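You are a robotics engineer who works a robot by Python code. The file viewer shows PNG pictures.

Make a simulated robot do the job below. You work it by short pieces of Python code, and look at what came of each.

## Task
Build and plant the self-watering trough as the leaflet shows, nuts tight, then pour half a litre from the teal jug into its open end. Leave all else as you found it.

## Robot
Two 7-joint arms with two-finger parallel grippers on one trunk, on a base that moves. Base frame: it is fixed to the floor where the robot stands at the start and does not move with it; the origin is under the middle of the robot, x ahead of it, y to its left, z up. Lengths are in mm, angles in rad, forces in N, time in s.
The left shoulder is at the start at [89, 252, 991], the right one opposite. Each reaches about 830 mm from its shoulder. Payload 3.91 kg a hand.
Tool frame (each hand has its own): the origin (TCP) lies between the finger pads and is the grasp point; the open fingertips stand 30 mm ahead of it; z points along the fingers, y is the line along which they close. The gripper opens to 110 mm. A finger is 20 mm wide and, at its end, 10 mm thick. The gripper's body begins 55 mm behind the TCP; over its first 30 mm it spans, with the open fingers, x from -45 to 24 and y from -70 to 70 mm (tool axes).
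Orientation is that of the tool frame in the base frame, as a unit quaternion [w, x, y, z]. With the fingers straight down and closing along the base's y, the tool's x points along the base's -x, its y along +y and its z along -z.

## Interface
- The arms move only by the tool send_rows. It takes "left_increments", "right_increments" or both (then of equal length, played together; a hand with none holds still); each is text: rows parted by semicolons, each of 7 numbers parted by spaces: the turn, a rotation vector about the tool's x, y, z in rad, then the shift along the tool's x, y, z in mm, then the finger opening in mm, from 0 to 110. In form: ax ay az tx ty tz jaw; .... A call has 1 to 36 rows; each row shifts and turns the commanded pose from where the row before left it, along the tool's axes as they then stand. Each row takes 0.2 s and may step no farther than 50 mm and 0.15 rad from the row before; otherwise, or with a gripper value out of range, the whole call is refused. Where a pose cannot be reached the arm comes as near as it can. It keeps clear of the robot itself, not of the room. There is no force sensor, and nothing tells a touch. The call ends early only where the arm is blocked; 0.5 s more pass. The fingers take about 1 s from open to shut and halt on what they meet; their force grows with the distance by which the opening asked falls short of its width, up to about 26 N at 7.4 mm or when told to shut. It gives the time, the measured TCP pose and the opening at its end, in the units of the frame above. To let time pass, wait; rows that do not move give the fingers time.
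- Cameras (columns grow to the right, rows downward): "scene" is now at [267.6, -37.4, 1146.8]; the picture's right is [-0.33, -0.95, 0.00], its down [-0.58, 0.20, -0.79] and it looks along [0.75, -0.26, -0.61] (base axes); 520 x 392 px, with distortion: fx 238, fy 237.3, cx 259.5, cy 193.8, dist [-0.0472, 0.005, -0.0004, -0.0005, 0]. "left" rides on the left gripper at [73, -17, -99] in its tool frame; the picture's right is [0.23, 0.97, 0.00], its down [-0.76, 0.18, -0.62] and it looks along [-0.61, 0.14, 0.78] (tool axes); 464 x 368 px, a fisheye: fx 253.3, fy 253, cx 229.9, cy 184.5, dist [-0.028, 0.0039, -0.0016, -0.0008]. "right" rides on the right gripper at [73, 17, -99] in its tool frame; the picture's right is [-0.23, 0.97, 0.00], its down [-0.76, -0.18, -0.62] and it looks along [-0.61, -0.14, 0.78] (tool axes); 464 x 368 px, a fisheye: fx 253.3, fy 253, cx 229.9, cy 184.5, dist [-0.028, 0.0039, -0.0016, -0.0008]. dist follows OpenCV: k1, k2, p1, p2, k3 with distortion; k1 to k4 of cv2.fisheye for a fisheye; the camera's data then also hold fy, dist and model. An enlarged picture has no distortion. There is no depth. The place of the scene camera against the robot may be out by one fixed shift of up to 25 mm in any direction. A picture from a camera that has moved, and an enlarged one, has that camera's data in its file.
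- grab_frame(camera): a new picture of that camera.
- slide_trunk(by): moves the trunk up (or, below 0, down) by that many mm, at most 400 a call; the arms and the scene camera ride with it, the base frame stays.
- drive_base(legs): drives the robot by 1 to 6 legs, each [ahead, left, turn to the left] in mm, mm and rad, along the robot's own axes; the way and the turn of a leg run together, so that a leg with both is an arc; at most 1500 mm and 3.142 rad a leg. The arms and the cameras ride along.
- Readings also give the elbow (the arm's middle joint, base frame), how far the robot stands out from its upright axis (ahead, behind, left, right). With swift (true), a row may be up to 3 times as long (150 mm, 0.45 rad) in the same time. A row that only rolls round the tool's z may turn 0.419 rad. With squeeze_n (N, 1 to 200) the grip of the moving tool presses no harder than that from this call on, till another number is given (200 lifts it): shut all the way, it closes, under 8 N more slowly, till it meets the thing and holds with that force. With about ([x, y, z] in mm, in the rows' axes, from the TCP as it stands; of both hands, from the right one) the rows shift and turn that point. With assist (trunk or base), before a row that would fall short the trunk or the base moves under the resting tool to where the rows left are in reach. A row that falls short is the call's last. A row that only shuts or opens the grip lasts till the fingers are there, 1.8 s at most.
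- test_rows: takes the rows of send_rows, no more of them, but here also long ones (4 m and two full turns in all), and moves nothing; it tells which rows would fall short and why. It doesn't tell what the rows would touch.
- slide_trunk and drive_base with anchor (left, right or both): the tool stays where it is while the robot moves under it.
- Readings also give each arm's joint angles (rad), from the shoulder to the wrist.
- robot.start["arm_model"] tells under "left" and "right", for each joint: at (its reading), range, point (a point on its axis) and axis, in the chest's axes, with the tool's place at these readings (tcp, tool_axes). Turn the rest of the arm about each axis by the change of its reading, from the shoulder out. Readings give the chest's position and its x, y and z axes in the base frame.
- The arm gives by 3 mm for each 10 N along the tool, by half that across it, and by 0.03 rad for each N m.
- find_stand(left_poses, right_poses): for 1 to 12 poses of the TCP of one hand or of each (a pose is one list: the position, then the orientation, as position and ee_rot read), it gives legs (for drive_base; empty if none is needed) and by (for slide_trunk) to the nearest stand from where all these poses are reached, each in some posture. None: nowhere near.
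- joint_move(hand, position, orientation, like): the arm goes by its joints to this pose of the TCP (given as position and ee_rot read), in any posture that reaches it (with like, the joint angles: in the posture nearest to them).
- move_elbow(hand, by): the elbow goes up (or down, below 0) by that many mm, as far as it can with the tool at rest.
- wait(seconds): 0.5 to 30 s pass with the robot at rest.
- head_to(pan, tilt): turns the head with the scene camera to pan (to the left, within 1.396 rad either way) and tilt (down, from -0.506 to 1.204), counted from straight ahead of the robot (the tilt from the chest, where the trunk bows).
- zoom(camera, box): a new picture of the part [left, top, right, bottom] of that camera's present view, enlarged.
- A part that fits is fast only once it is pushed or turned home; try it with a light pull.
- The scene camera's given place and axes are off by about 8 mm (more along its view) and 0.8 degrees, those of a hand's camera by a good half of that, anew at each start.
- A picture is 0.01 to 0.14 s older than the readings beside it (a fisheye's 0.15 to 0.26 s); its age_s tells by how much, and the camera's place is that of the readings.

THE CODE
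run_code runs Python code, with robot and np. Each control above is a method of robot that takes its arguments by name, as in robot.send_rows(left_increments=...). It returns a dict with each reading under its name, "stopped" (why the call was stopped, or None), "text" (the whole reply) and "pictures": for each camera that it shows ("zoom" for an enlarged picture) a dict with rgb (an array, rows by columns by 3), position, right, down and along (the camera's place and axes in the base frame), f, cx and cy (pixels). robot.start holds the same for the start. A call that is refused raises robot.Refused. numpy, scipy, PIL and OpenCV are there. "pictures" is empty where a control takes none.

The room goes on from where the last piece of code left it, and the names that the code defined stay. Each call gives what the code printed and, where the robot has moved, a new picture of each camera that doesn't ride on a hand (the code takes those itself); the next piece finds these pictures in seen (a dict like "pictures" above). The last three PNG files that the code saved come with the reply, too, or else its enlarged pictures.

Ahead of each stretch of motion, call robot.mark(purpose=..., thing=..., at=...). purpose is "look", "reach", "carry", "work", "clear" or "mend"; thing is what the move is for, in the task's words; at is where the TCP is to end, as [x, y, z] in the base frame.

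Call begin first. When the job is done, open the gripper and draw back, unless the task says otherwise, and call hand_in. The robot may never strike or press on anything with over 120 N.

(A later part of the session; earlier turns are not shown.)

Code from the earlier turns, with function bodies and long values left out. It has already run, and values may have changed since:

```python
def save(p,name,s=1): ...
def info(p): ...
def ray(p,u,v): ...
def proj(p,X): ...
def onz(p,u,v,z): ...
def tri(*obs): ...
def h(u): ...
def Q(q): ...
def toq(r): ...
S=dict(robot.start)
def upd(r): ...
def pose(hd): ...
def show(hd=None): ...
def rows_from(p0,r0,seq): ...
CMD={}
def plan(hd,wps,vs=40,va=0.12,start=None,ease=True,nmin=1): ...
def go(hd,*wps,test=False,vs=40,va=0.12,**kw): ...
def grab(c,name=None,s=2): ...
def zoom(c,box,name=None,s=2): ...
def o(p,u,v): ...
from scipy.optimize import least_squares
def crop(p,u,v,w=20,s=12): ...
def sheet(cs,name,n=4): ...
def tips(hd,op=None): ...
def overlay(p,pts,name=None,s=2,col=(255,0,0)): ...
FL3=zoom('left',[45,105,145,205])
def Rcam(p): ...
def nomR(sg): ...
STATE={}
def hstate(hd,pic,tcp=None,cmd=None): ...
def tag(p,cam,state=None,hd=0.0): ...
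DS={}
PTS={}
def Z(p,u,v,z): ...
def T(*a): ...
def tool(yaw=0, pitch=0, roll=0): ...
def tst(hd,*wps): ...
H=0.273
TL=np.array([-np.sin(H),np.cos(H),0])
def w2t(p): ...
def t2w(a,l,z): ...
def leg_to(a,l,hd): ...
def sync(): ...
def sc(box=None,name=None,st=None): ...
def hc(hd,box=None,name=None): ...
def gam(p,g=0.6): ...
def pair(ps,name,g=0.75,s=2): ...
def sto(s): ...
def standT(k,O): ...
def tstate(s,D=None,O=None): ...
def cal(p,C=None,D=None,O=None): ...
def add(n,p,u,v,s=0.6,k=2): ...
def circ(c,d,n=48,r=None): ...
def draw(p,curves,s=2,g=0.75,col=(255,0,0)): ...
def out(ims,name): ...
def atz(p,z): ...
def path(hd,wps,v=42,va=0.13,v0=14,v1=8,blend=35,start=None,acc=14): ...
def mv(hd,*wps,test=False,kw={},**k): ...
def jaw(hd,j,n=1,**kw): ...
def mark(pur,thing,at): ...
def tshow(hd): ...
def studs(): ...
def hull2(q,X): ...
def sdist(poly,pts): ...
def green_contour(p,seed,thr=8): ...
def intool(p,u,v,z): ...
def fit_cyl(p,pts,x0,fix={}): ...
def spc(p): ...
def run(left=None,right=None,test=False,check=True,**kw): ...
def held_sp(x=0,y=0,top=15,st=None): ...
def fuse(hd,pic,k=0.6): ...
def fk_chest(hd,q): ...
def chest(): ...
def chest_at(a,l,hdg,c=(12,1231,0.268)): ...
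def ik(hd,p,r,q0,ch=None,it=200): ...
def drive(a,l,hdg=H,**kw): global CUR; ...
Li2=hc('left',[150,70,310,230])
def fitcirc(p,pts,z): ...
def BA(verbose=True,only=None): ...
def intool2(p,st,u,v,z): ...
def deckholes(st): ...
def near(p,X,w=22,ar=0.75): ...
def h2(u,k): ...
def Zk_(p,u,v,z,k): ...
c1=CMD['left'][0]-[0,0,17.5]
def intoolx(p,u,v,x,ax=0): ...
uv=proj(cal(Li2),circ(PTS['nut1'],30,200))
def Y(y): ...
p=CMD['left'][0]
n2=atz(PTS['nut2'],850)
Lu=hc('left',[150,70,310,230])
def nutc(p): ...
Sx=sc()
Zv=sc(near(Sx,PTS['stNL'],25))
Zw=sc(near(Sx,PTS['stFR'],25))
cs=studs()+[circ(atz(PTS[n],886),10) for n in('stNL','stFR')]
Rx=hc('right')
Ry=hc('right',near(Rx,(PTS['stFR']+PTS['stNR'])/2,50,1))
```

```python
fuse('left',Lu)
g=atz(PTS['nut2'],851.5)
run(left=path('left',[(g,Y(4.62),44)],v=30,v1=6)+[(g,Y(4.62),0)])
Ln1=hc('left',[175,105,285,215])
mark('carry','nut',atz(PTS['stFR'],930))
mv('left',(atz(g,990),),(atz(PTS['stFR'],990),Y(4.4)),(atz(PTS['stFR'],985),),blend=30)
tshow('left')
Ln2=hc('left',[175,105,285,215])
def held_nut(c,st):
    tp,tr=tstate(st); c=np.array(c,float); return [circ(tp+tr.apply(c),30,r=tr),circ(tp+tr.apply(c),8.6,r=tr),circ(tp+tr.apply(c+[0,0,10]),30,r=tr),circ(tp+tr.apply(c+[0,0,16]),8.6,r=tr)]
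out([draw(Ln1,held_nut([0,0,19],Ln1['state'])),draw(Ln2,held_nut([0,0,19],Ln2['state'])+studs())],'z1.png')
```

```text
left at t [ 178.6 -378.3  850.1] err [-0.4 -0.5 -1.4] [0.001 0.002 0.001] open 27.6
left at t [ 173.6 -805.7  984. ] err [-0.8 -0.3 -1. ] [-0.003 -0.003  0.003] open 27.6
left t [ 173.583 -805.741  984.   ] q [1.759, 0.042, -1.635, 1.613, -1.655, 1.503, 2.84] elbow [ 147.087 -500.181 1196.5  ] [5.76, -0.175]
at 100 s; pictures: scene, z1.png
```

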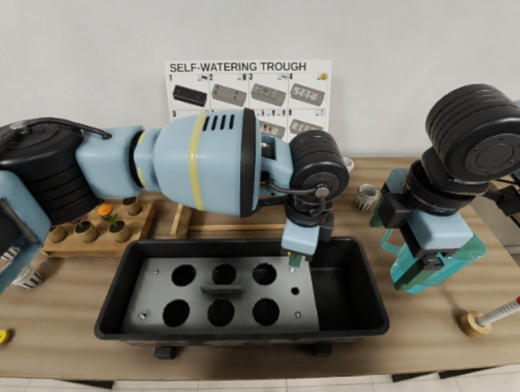

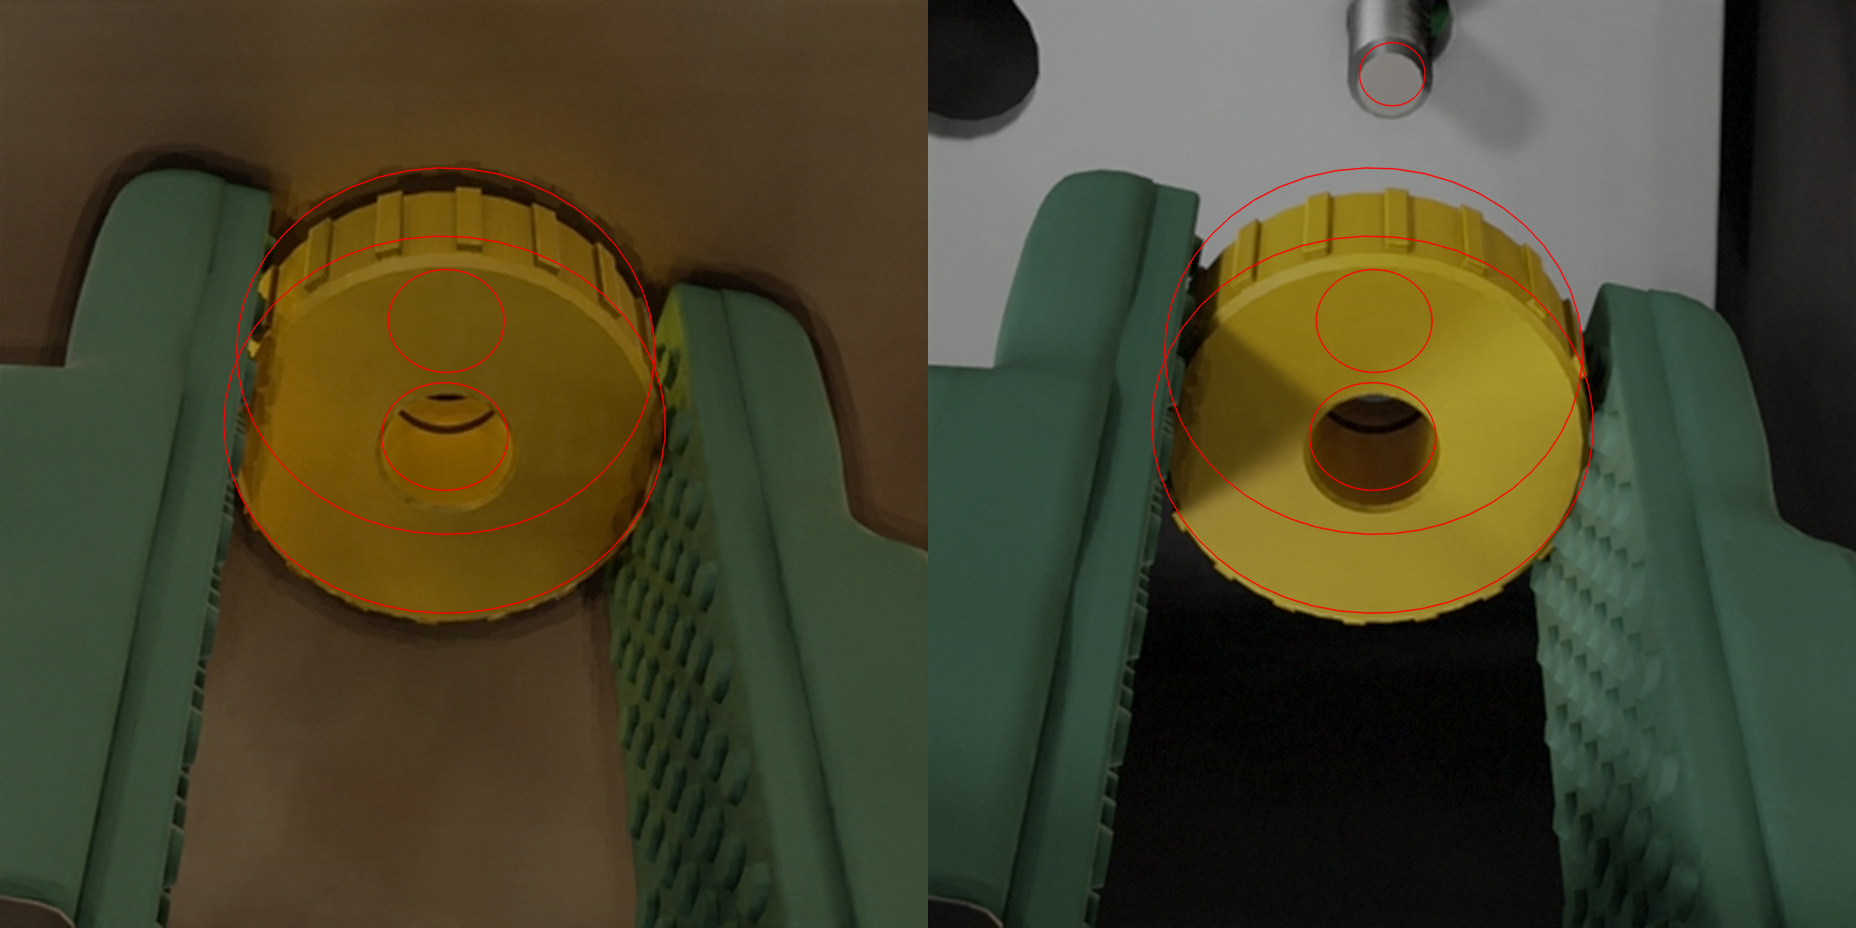

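```python
add('stFR',Ln2,1392-928,82)
tp,tr=fuse('left',Ln2)
nc=intool(Ln2,445,453,18.1); st=Z(Ln2,464,82,903.5); print(nc,w2t(st))
c0=st-Y(4.4).apply([nc[0],nc[1],0])
mv('left',(atz(c0,943),Y(4.4)),v=20,v1=5,acc=5)
Ln3=hc('left',[175,105,285,215]); cs=held_nut(nc,Ln3['state'])+[circ(st,6)]
Sx=sc(); Zw=sc(near(Sx,st+[0,0,10],22)); Rx=hc('right'); Ry=hc('right',near(Rx,st+[0,0,8],30,1))
out([draw(Zw,cs),draw(Ry,cs)],'z1.png'); pair([Zw,Ry],'z2.png',0.6)
```

```text
[-0.672  0.218 18.1  ] [ 174.391 -806.487  903.5  ]
left at t [ 174.6 -805.5  942.4] err [ 0.1  0.3 -0.6] [-0.001 -0.001  0.003] open 27.6
z2.png offsets [   0 1040 1968]
at 101 s; pictures: scene, z1.png, z2.png
```

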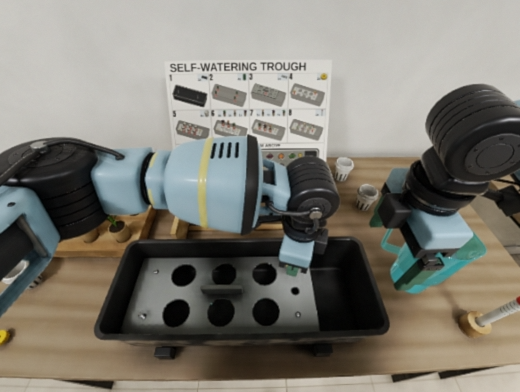

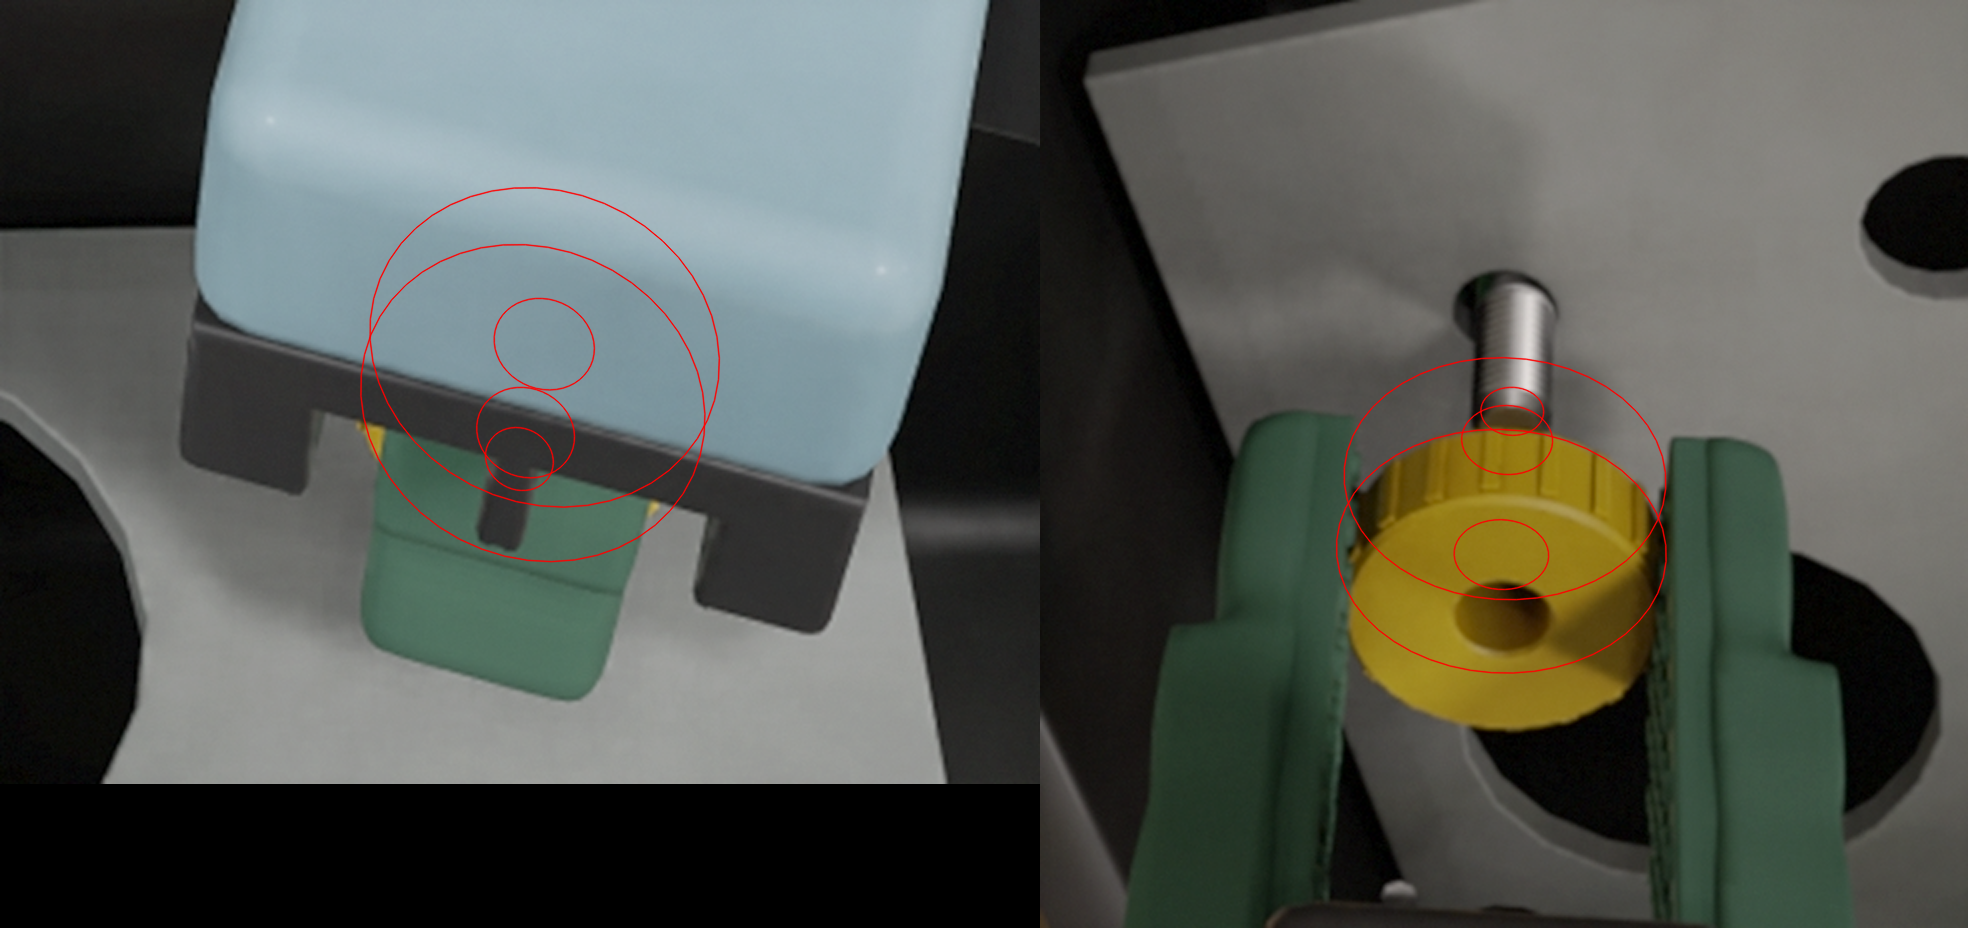

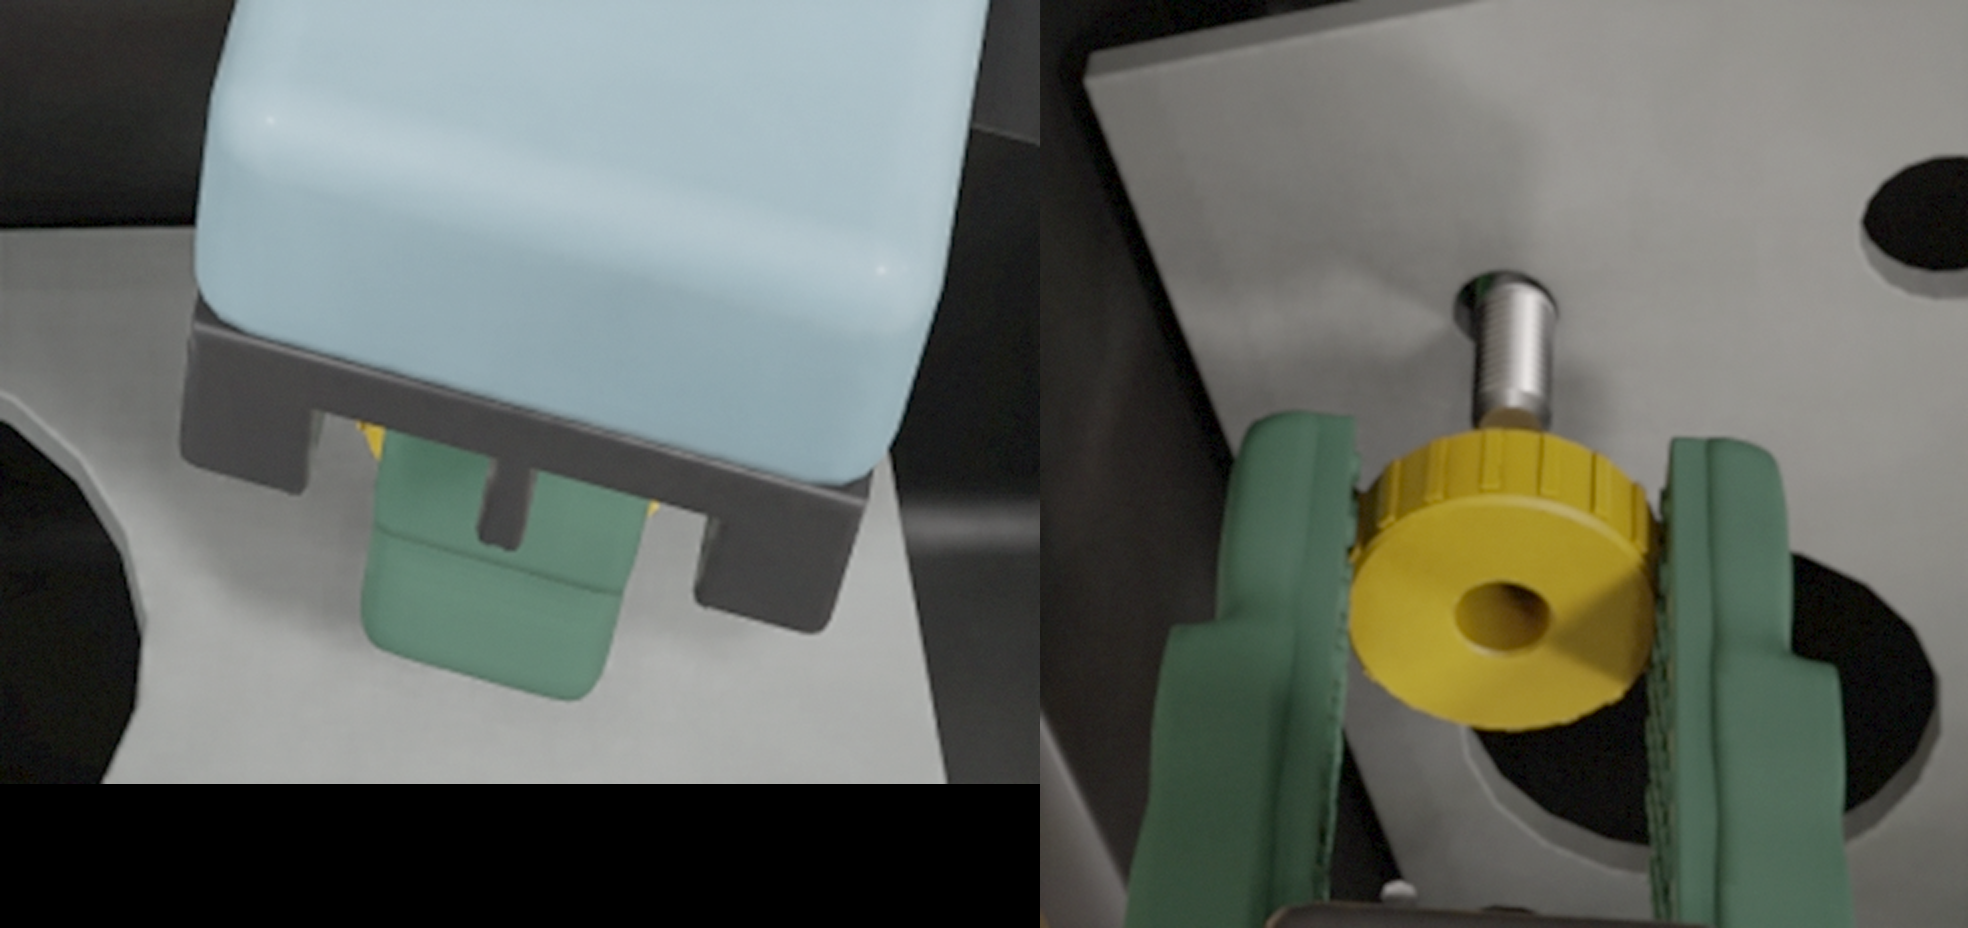

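```python
def fingers(st,op):
    tp,tr=tstate(st); cs=[]
    for s in(-1,1):
        cs.append(tp+tr.apply([[10,s*op/2,-20],[10,s*op/2,30],[-10,s*op/2,30],[-10,s*op/2,-20]]))
        cs.append(tp+tr.apply([[10,s*(op/2+14),0],[-10,s*(op/2+14),0]]))
    cs.append(tp+tr.apply([[23,57,-55],[-23,57,-55],[-23,-57,-55],[23,-57,-55],[23,57,-55]]))
    return cs
def deckc(z=886):
    c=np.mean([PTS[n] for n in('stNL','stFL','stNR','stFR')],0); t=w2t(c)
    cs=[circ(t2w(t[0]+da,t[1]+dl,z),53.5) for da in(-38.3,38.3) for dl in(-86,0,86)]+[circ(t2w(t[0],t[1]-145,z),16)]
    return cs+[np.array([t2w(t[0]+da,t[1]+dl,z) for da,dl in[(-77.5,181),(77.5,181),(77.5,-181),(-77.5,-181),(-77.5,181)]])]
cs=fingers(Ln3['state'],28.4)+held_nut(nc,Ln3['state'])[:2]+studs()+deckc()
Ln4=hc('left',[130,20,330,220]); Ry2=hc('right',near(Rx,st+[0,0,8],70,1))
out([draw(Ln4,cs),draw(Ry2,cs)],'z1.png'); out([draw(Zw,cs),draw(Ry,cs)],'z2.png')
print(info(Ry),S['right_position'],STATE[Ry['state']][0])
```

```text
{'position': array([ 768.4, -628.5, 1157.7]), 'right': array([-0.999, -0.041, -0.002]), 'down': array([-0.033,  0.782,  0.623]), 'along': array([-0.024,  0.622, -0.782]), 'f': 1731.0, 'cx': 287.3, 'cy': 165.4, 'age_s': 0.191, 'cam': 'right', 'state': 'r100.9', 'heading': 0.0} [766.7, -554.1, 1057.8] [ 766.126 -553.858 1058.244]
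at 101 s; pictures: z1.png, z2.png
```

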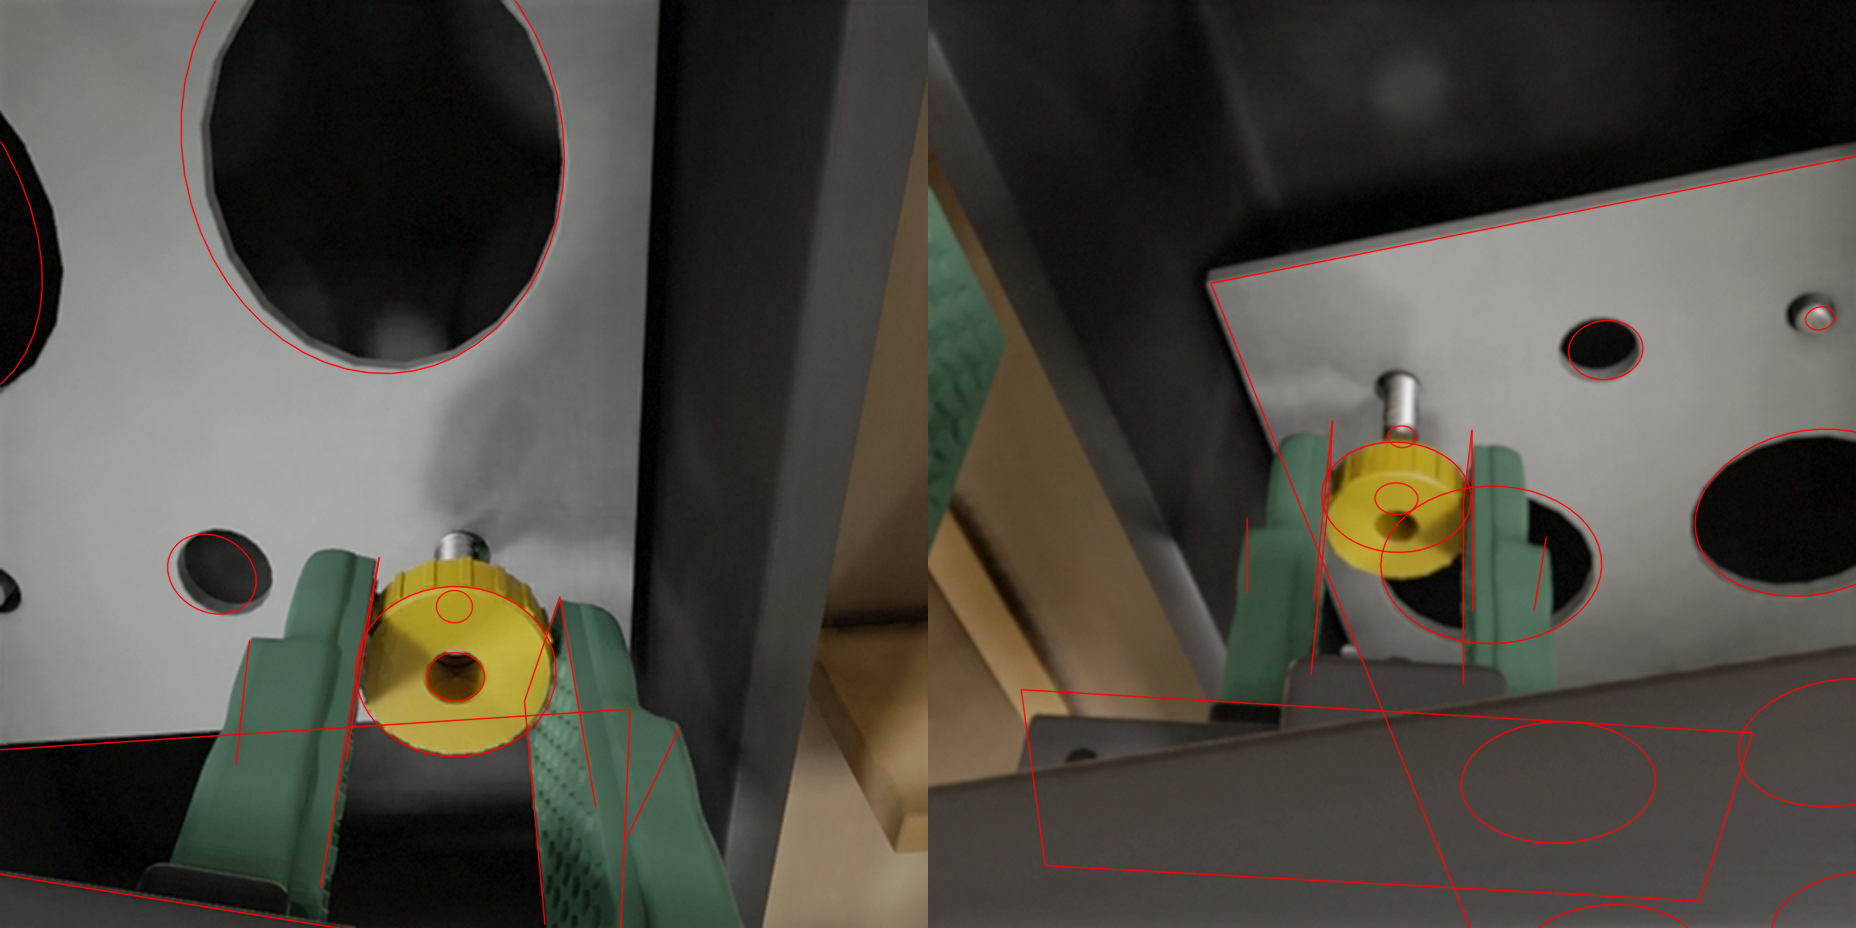

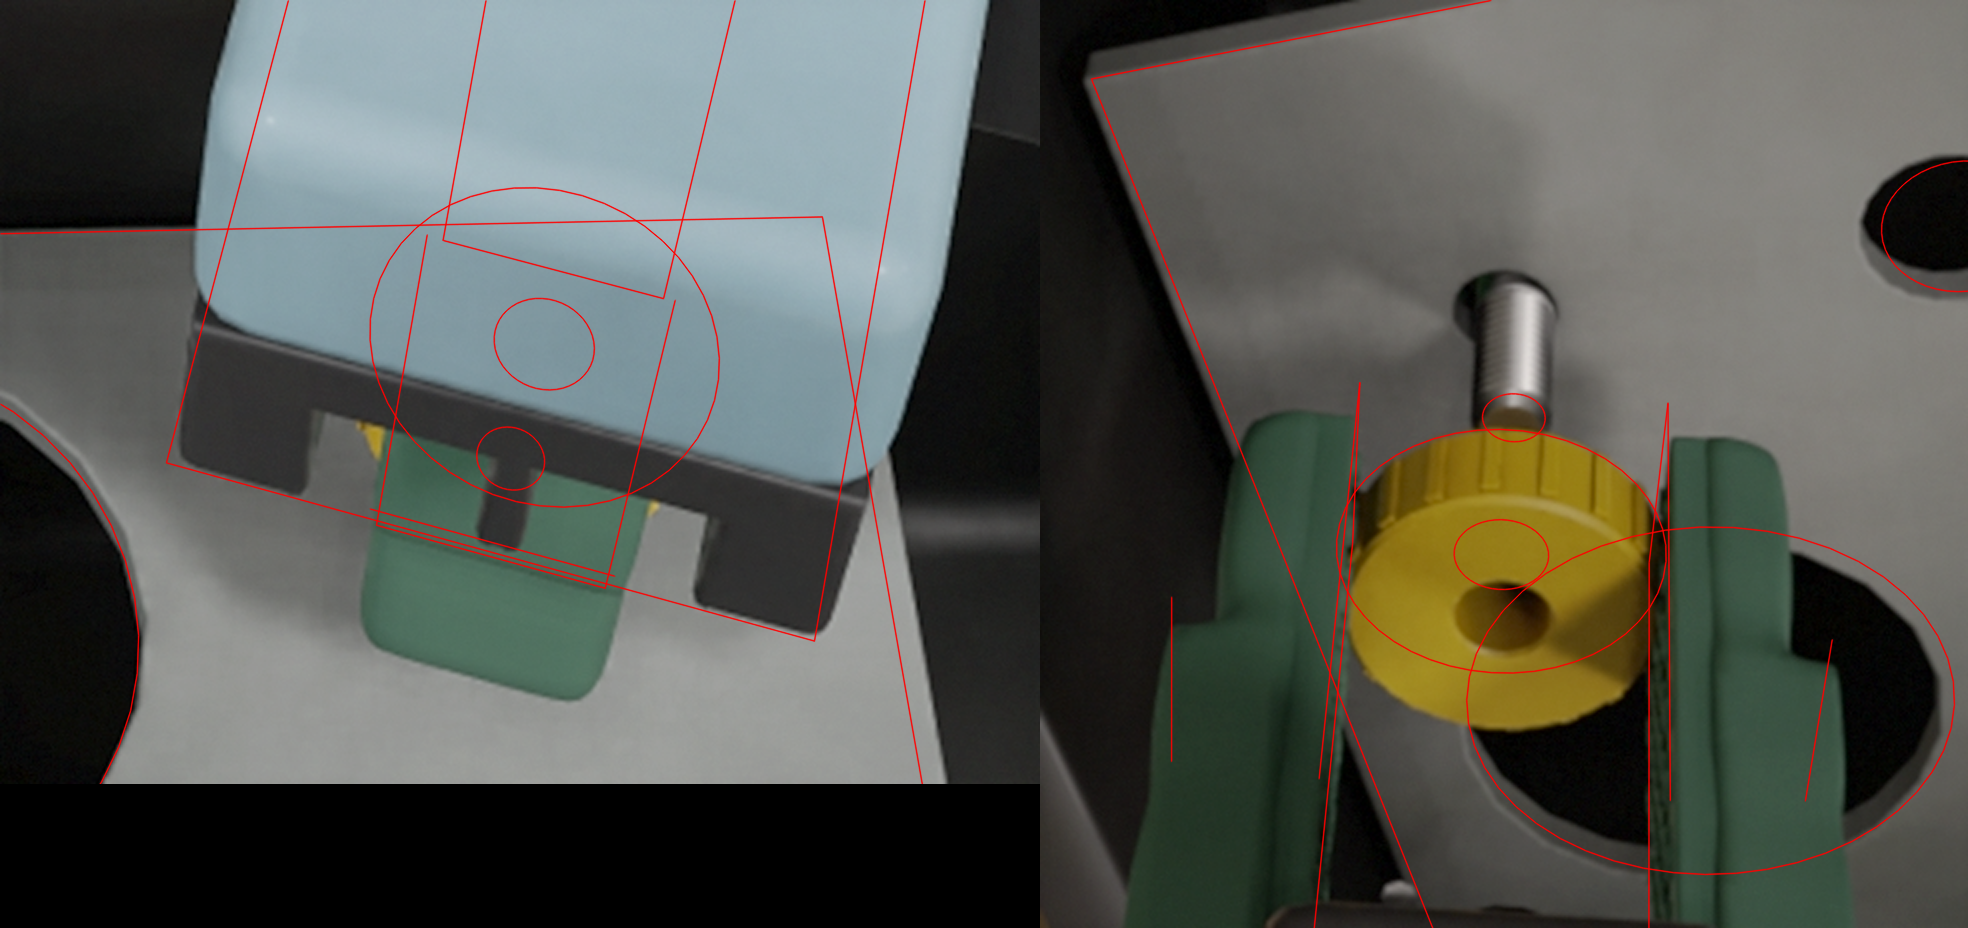

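```python
Ln5=hc('left',[200,115,260,175]); Ln6=hc('left',[100,110,200,210])
pair([Ln5,Ln6],'z1.png',0.7)
Ry3=hc('right',near(Rx,st+[0,0,3],16,1)); Ry4=hc('right',near(Rx,(PTS['stNR']*3+st)/4-[0,0,5],30,1))
pair([Ry3,Ry4],'z2.png',0.7)
```

```text
z1.png offsets [   0  928 1856]
z2.png offsets [   0  928 1856]
at 101 s; pictures: z1.png, z2.png
```

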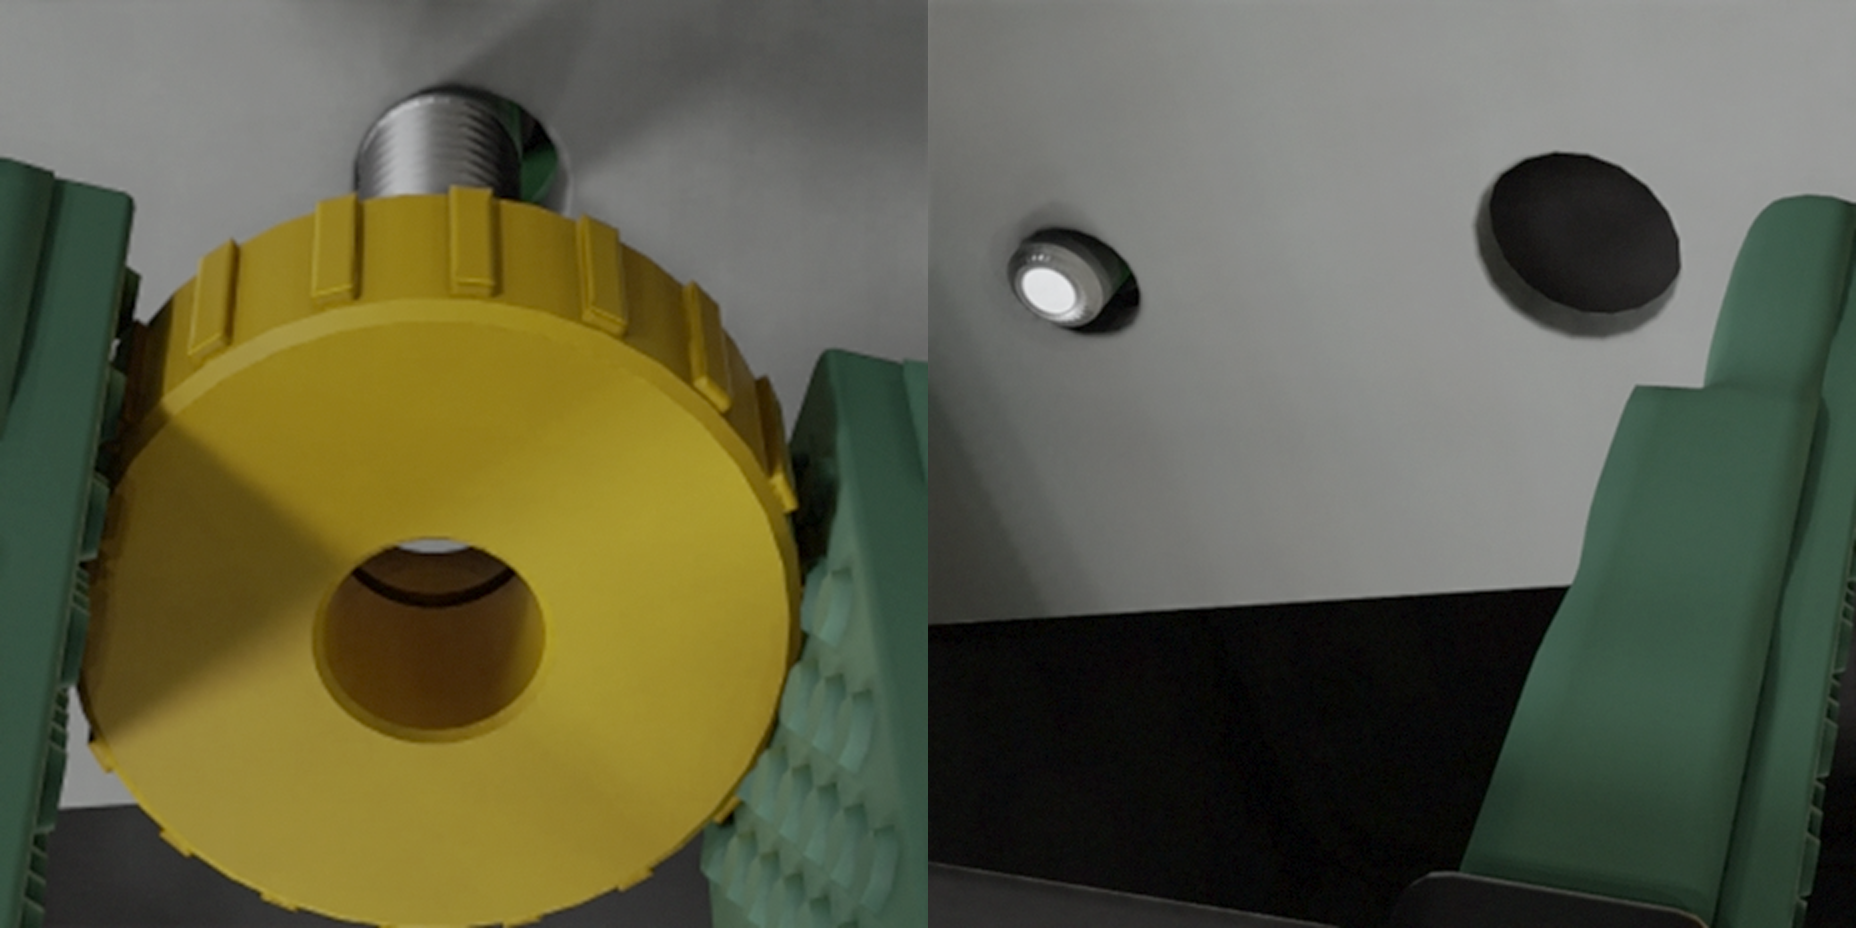

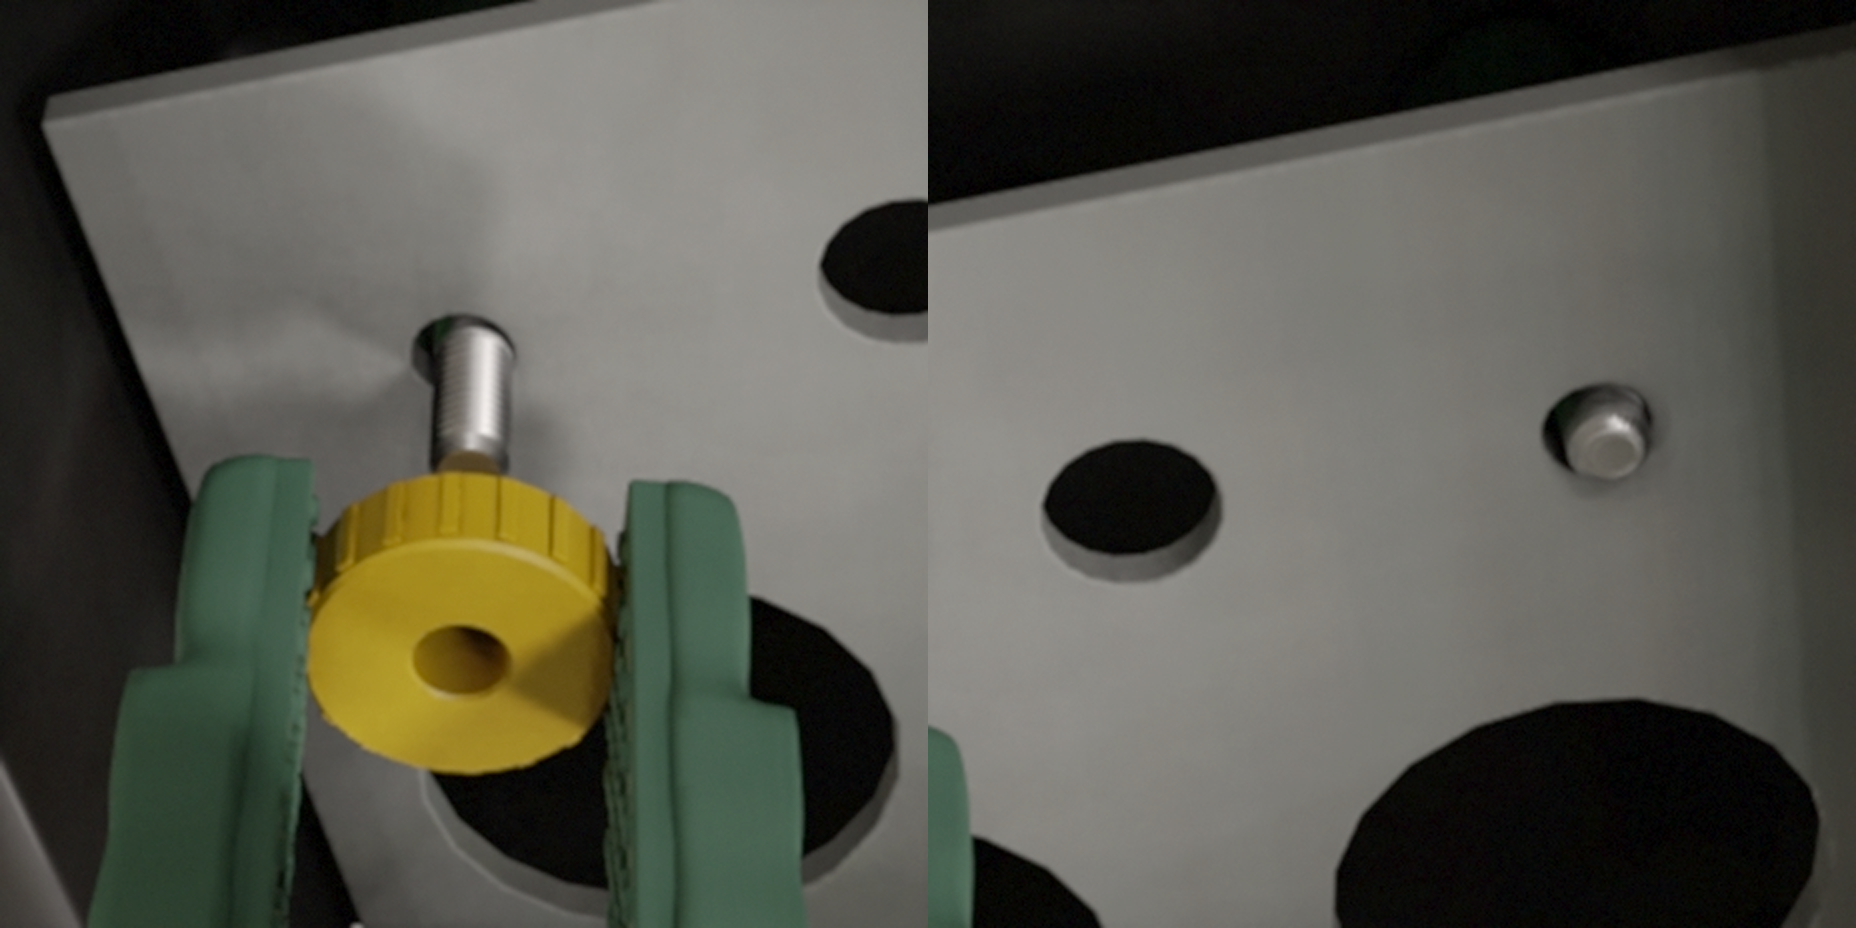

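```python
obs={'hFR':[(Ln5,465,183),(Ry3,464,357)],'hfl':[(Ln6,650,245),(Ry4,204,511)],'tNR':[(Ln6,120,291),(Ry4,682,451)],'hNR':[(Ln6,146,281),(Ry4,669,428)],'nut':[(Ln5,429,640),(Ry3,462,662)]}
names=list(obs)
def f(x):
    D={Ln5['state']:x[:6],Ry3['state']:x[6:12]}; res=[x[:3]/4,x[3:6]/.003,x[6:9]/1.5,x[9:12]/.003]
    X=x[12:].reshape(-1,3)
    for i,n in enumerate(names):
        for p,u,v in obs[n]: res.append((proj(cal(p,D=D),X[i])-[h(u),h(v)])/1.0)
    res.append([(X[0][2]-886)/.5,(X[1][2]-X[0][2])/.1,(X[3][2]-X[0][2])/.1,(np.linalg.norm(X[0]-X[3])-90.3)/.3])
    return np.concatenate(res)
x0=np.r_[np.zeros(12),np.concatenate([T(*obs[n])[0] for n in names])]
r=least_squares(f,x0,x_scale=np.r_[[1,1,1,.003,.003,.003]*2,np.ones(15)]); print(r.cost,r.x[:12]); X=r.x[12:].reshape(-1,3)
for n,v in zip(names,X): print(n,w2t(v))
D={Ln5['state']:r.x[:6],Ry3['state']:r.x[6:12]}
for z in(902.5,903.5,904.5): print('tip',z,w2t(onz(cal(Ry3,D=D),h(469),h(474),z)))
print('stud base left',w2t(onz(cal(Ln5,D=D),h(440),h(167),886)),'right',w2t(onz(cal(Ry3,D=D),h(473),h(355),886)))
tp,tr=tstate(Ln5['state'],D); print('nut in tool',tr.inv().apply(X[4]-tp))
```

```text
3.2717985662711677 [-0.077  1.298  3.615 -0.     0.002  0.002  0.011 -0.183 -0.128 -0.001  0.    -0.002]
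hFR [ 176.218 -805.576  885.958]
hfl [ 131.128 -805.593  885.91 ]
tNR [  85.259 -804.811  889.009]
hNR [  85.962 -805.507  885.952]
nut [ 175.026 -804.207  929.208]
tip 902.5 [ 175.465 -803.841  902.5  ]
tip 903.5 [ 175.221 -804.657  903.5  ]
tip 904.5 [ 174.976 -805.472  904.5  ]
stud base left [ 175.085 -804.677  886.   ] right [ 175.192 -805.371  886.   ]
nut in tool [ 0.412 -0.065 16.324]
at 101 s; pictures: none, as the robot has not moved
```

```python
def rel(hd,d,**k):
    return mv(hd,(CMD[hd][0]+np.array(d,float),),**k)
mark('work','nut',atz(c0,920))
p=CMD['left'][0]-TL*0.8
mv('left',(p-[0,0,5],),(p-[0,0,13],),v=5,v0=5,v1=3,acc=2)
Ry5=hc('right',near(Rx,st+[0,0,3],16,1)); Ln7=hc('left',[200,115,260,175])
pair([Ln7,Ry5],'z1.png',0.7)
```

```text
left at t [ 174.9 -806.7  930.6] err [ 0.5 -0.   0.6] [-0.003 -0.003  0.003] open 27.6
z1.png offsets [   0  928 1856]
at 102 s; pictures: scene, z1.png
```

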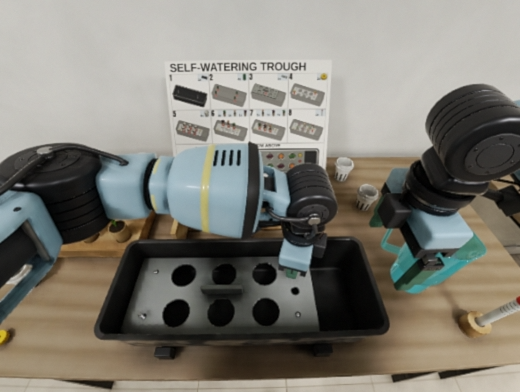

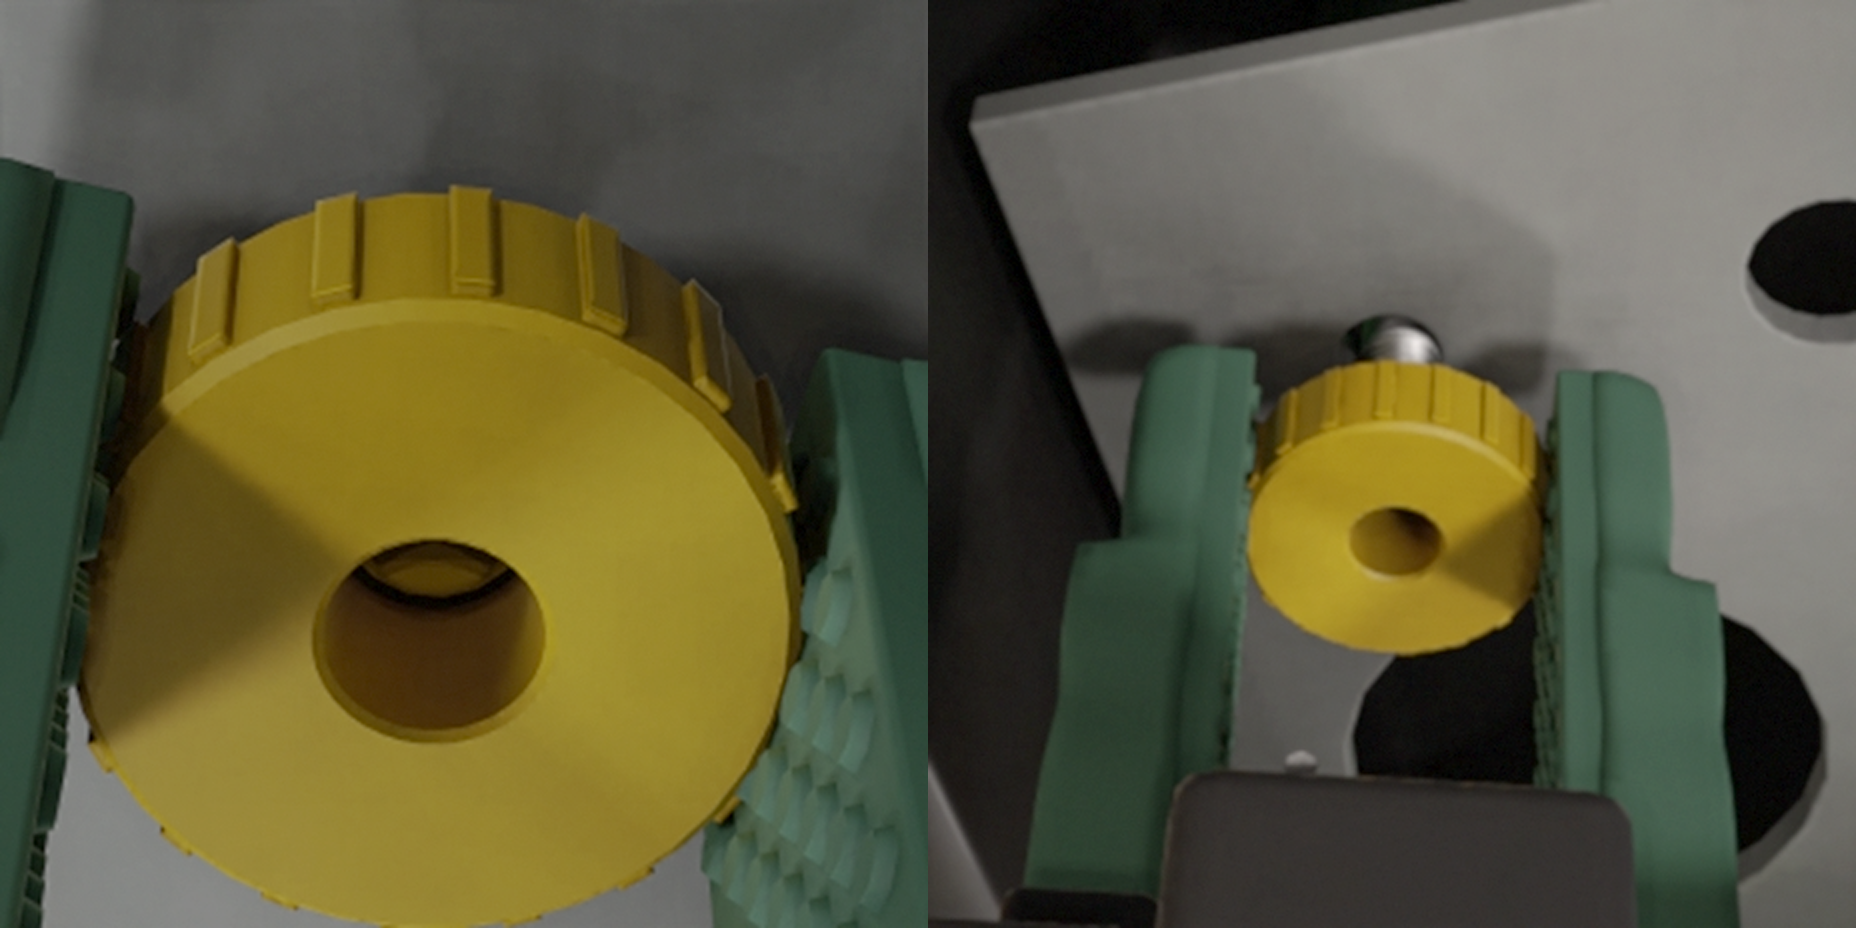

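```python
Ry5['state']=Ry3['state']; DS[Ry3['state']]=r.x[6:12]
STX=t2w(175.1,-805.0,904)
def axz(p,u,v,c):
    zs=np.linspace(880,935,551); uv=proj(cal(p),np.array([atz(c,z) for z in zs])); d=np.linalg.norm(uv-[h(u),h(v)],axis=1); i=d.argmin(); return round(zs[i],1),round(d[i],1)
print(axz(Ry5,468,543,STX),axz(Ry3,462,662,STX))
rel('left',[0,0,-4],v=3,v0=3,v1=2)
Ry6=hc('right',near(Rx,st+[0,0,3],16,1)); Ln7=hc('left',[200,115,260,175])
pair([Ln7,Ry6],'z1.png',0.7)
```

```text
(np.float64(913.9), np.float64(1.1)) (np.float64(930.0), np.float64(1.0))
left at t [ 172.9 -807.1  926. ] err [-1.3 -0.9  0. ] [-0.    -0.     0.003] open 27.6
z1.png offsets [   0  928 1856]
at 103 s; pictures: scene, z1.png
```

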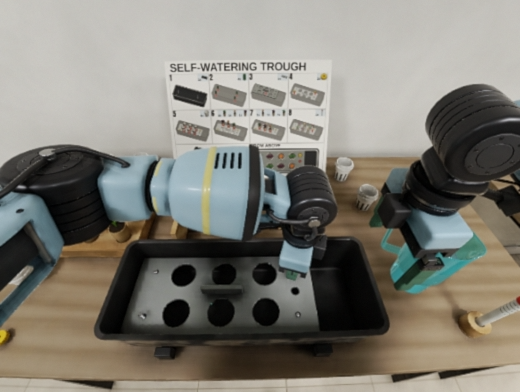

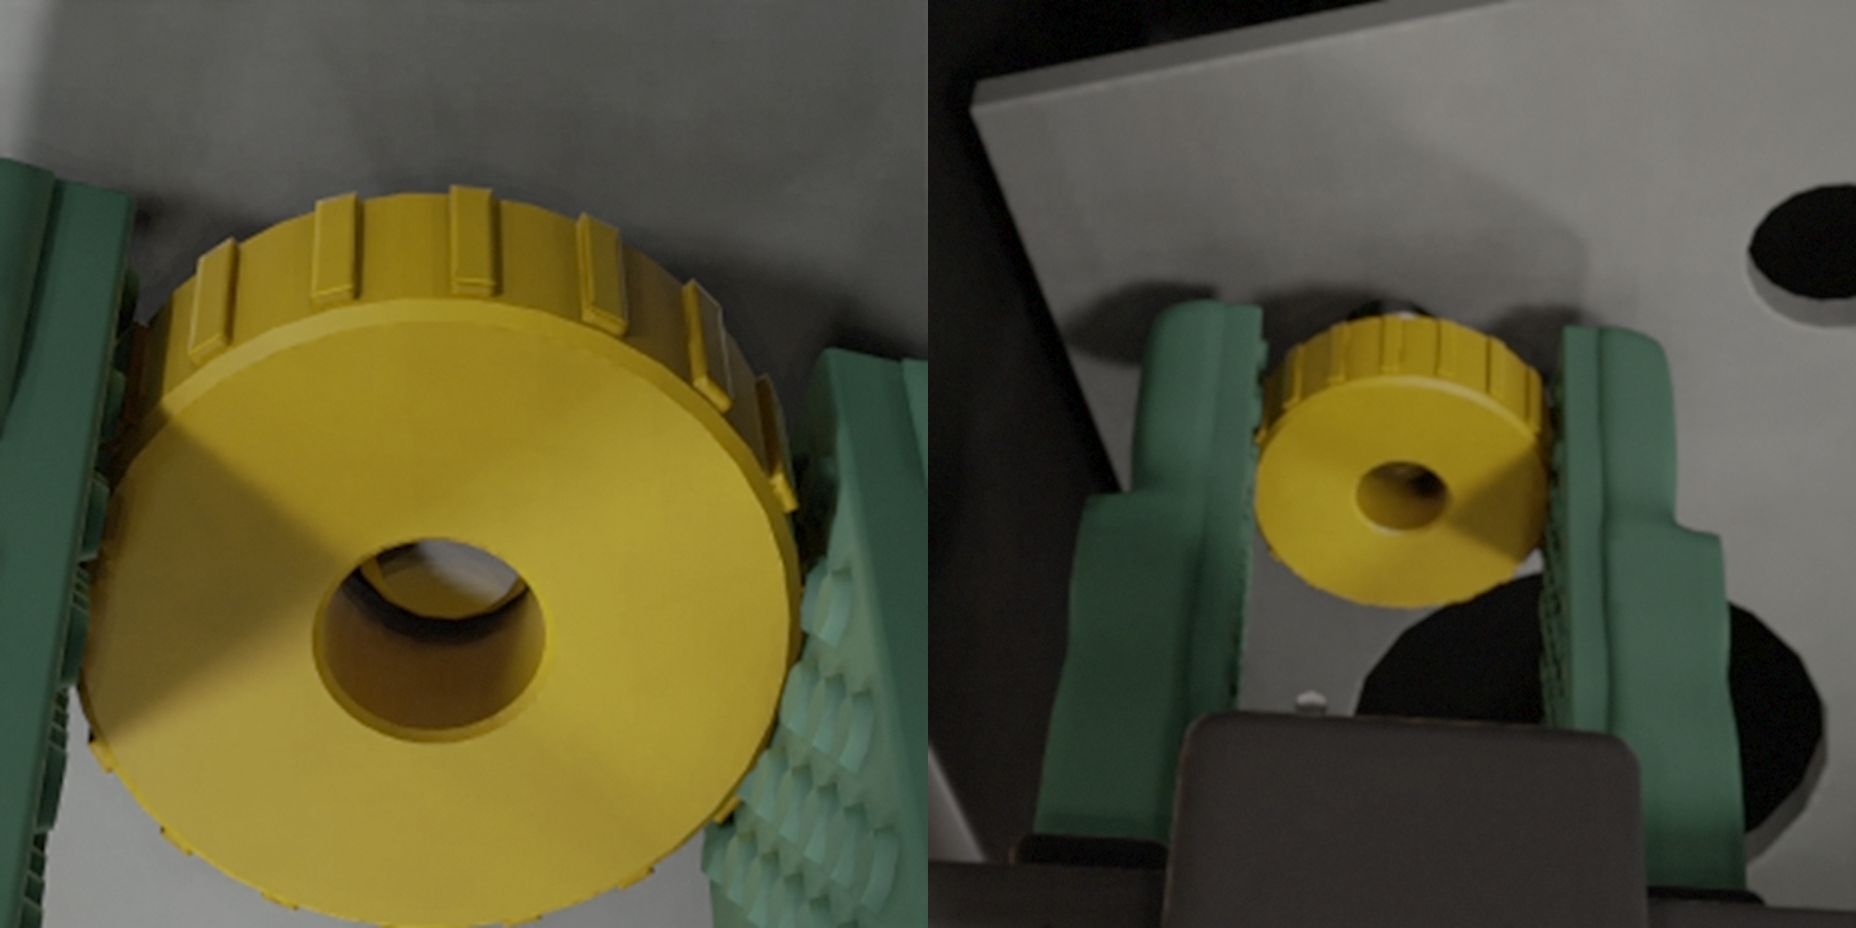

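```python
rel('left',[0,0,-4],v=3,v0=3,v1=2)
Ry6=hc('right',near(Rx,st+[0,0,3],16,1)); Ln7=hc('left',[200,115,260,175])
pair([Ln7,Ry6],'z1.png',0.7)
```

```text
left at t [ 174.4 -806.2  924.5] err [-0.1  0.4  2.5] [-0.003  0.     0.003] open 27.6
z1.png offsets [   0  928 1856]
at 103 s; pictures: scene, z1.png
```

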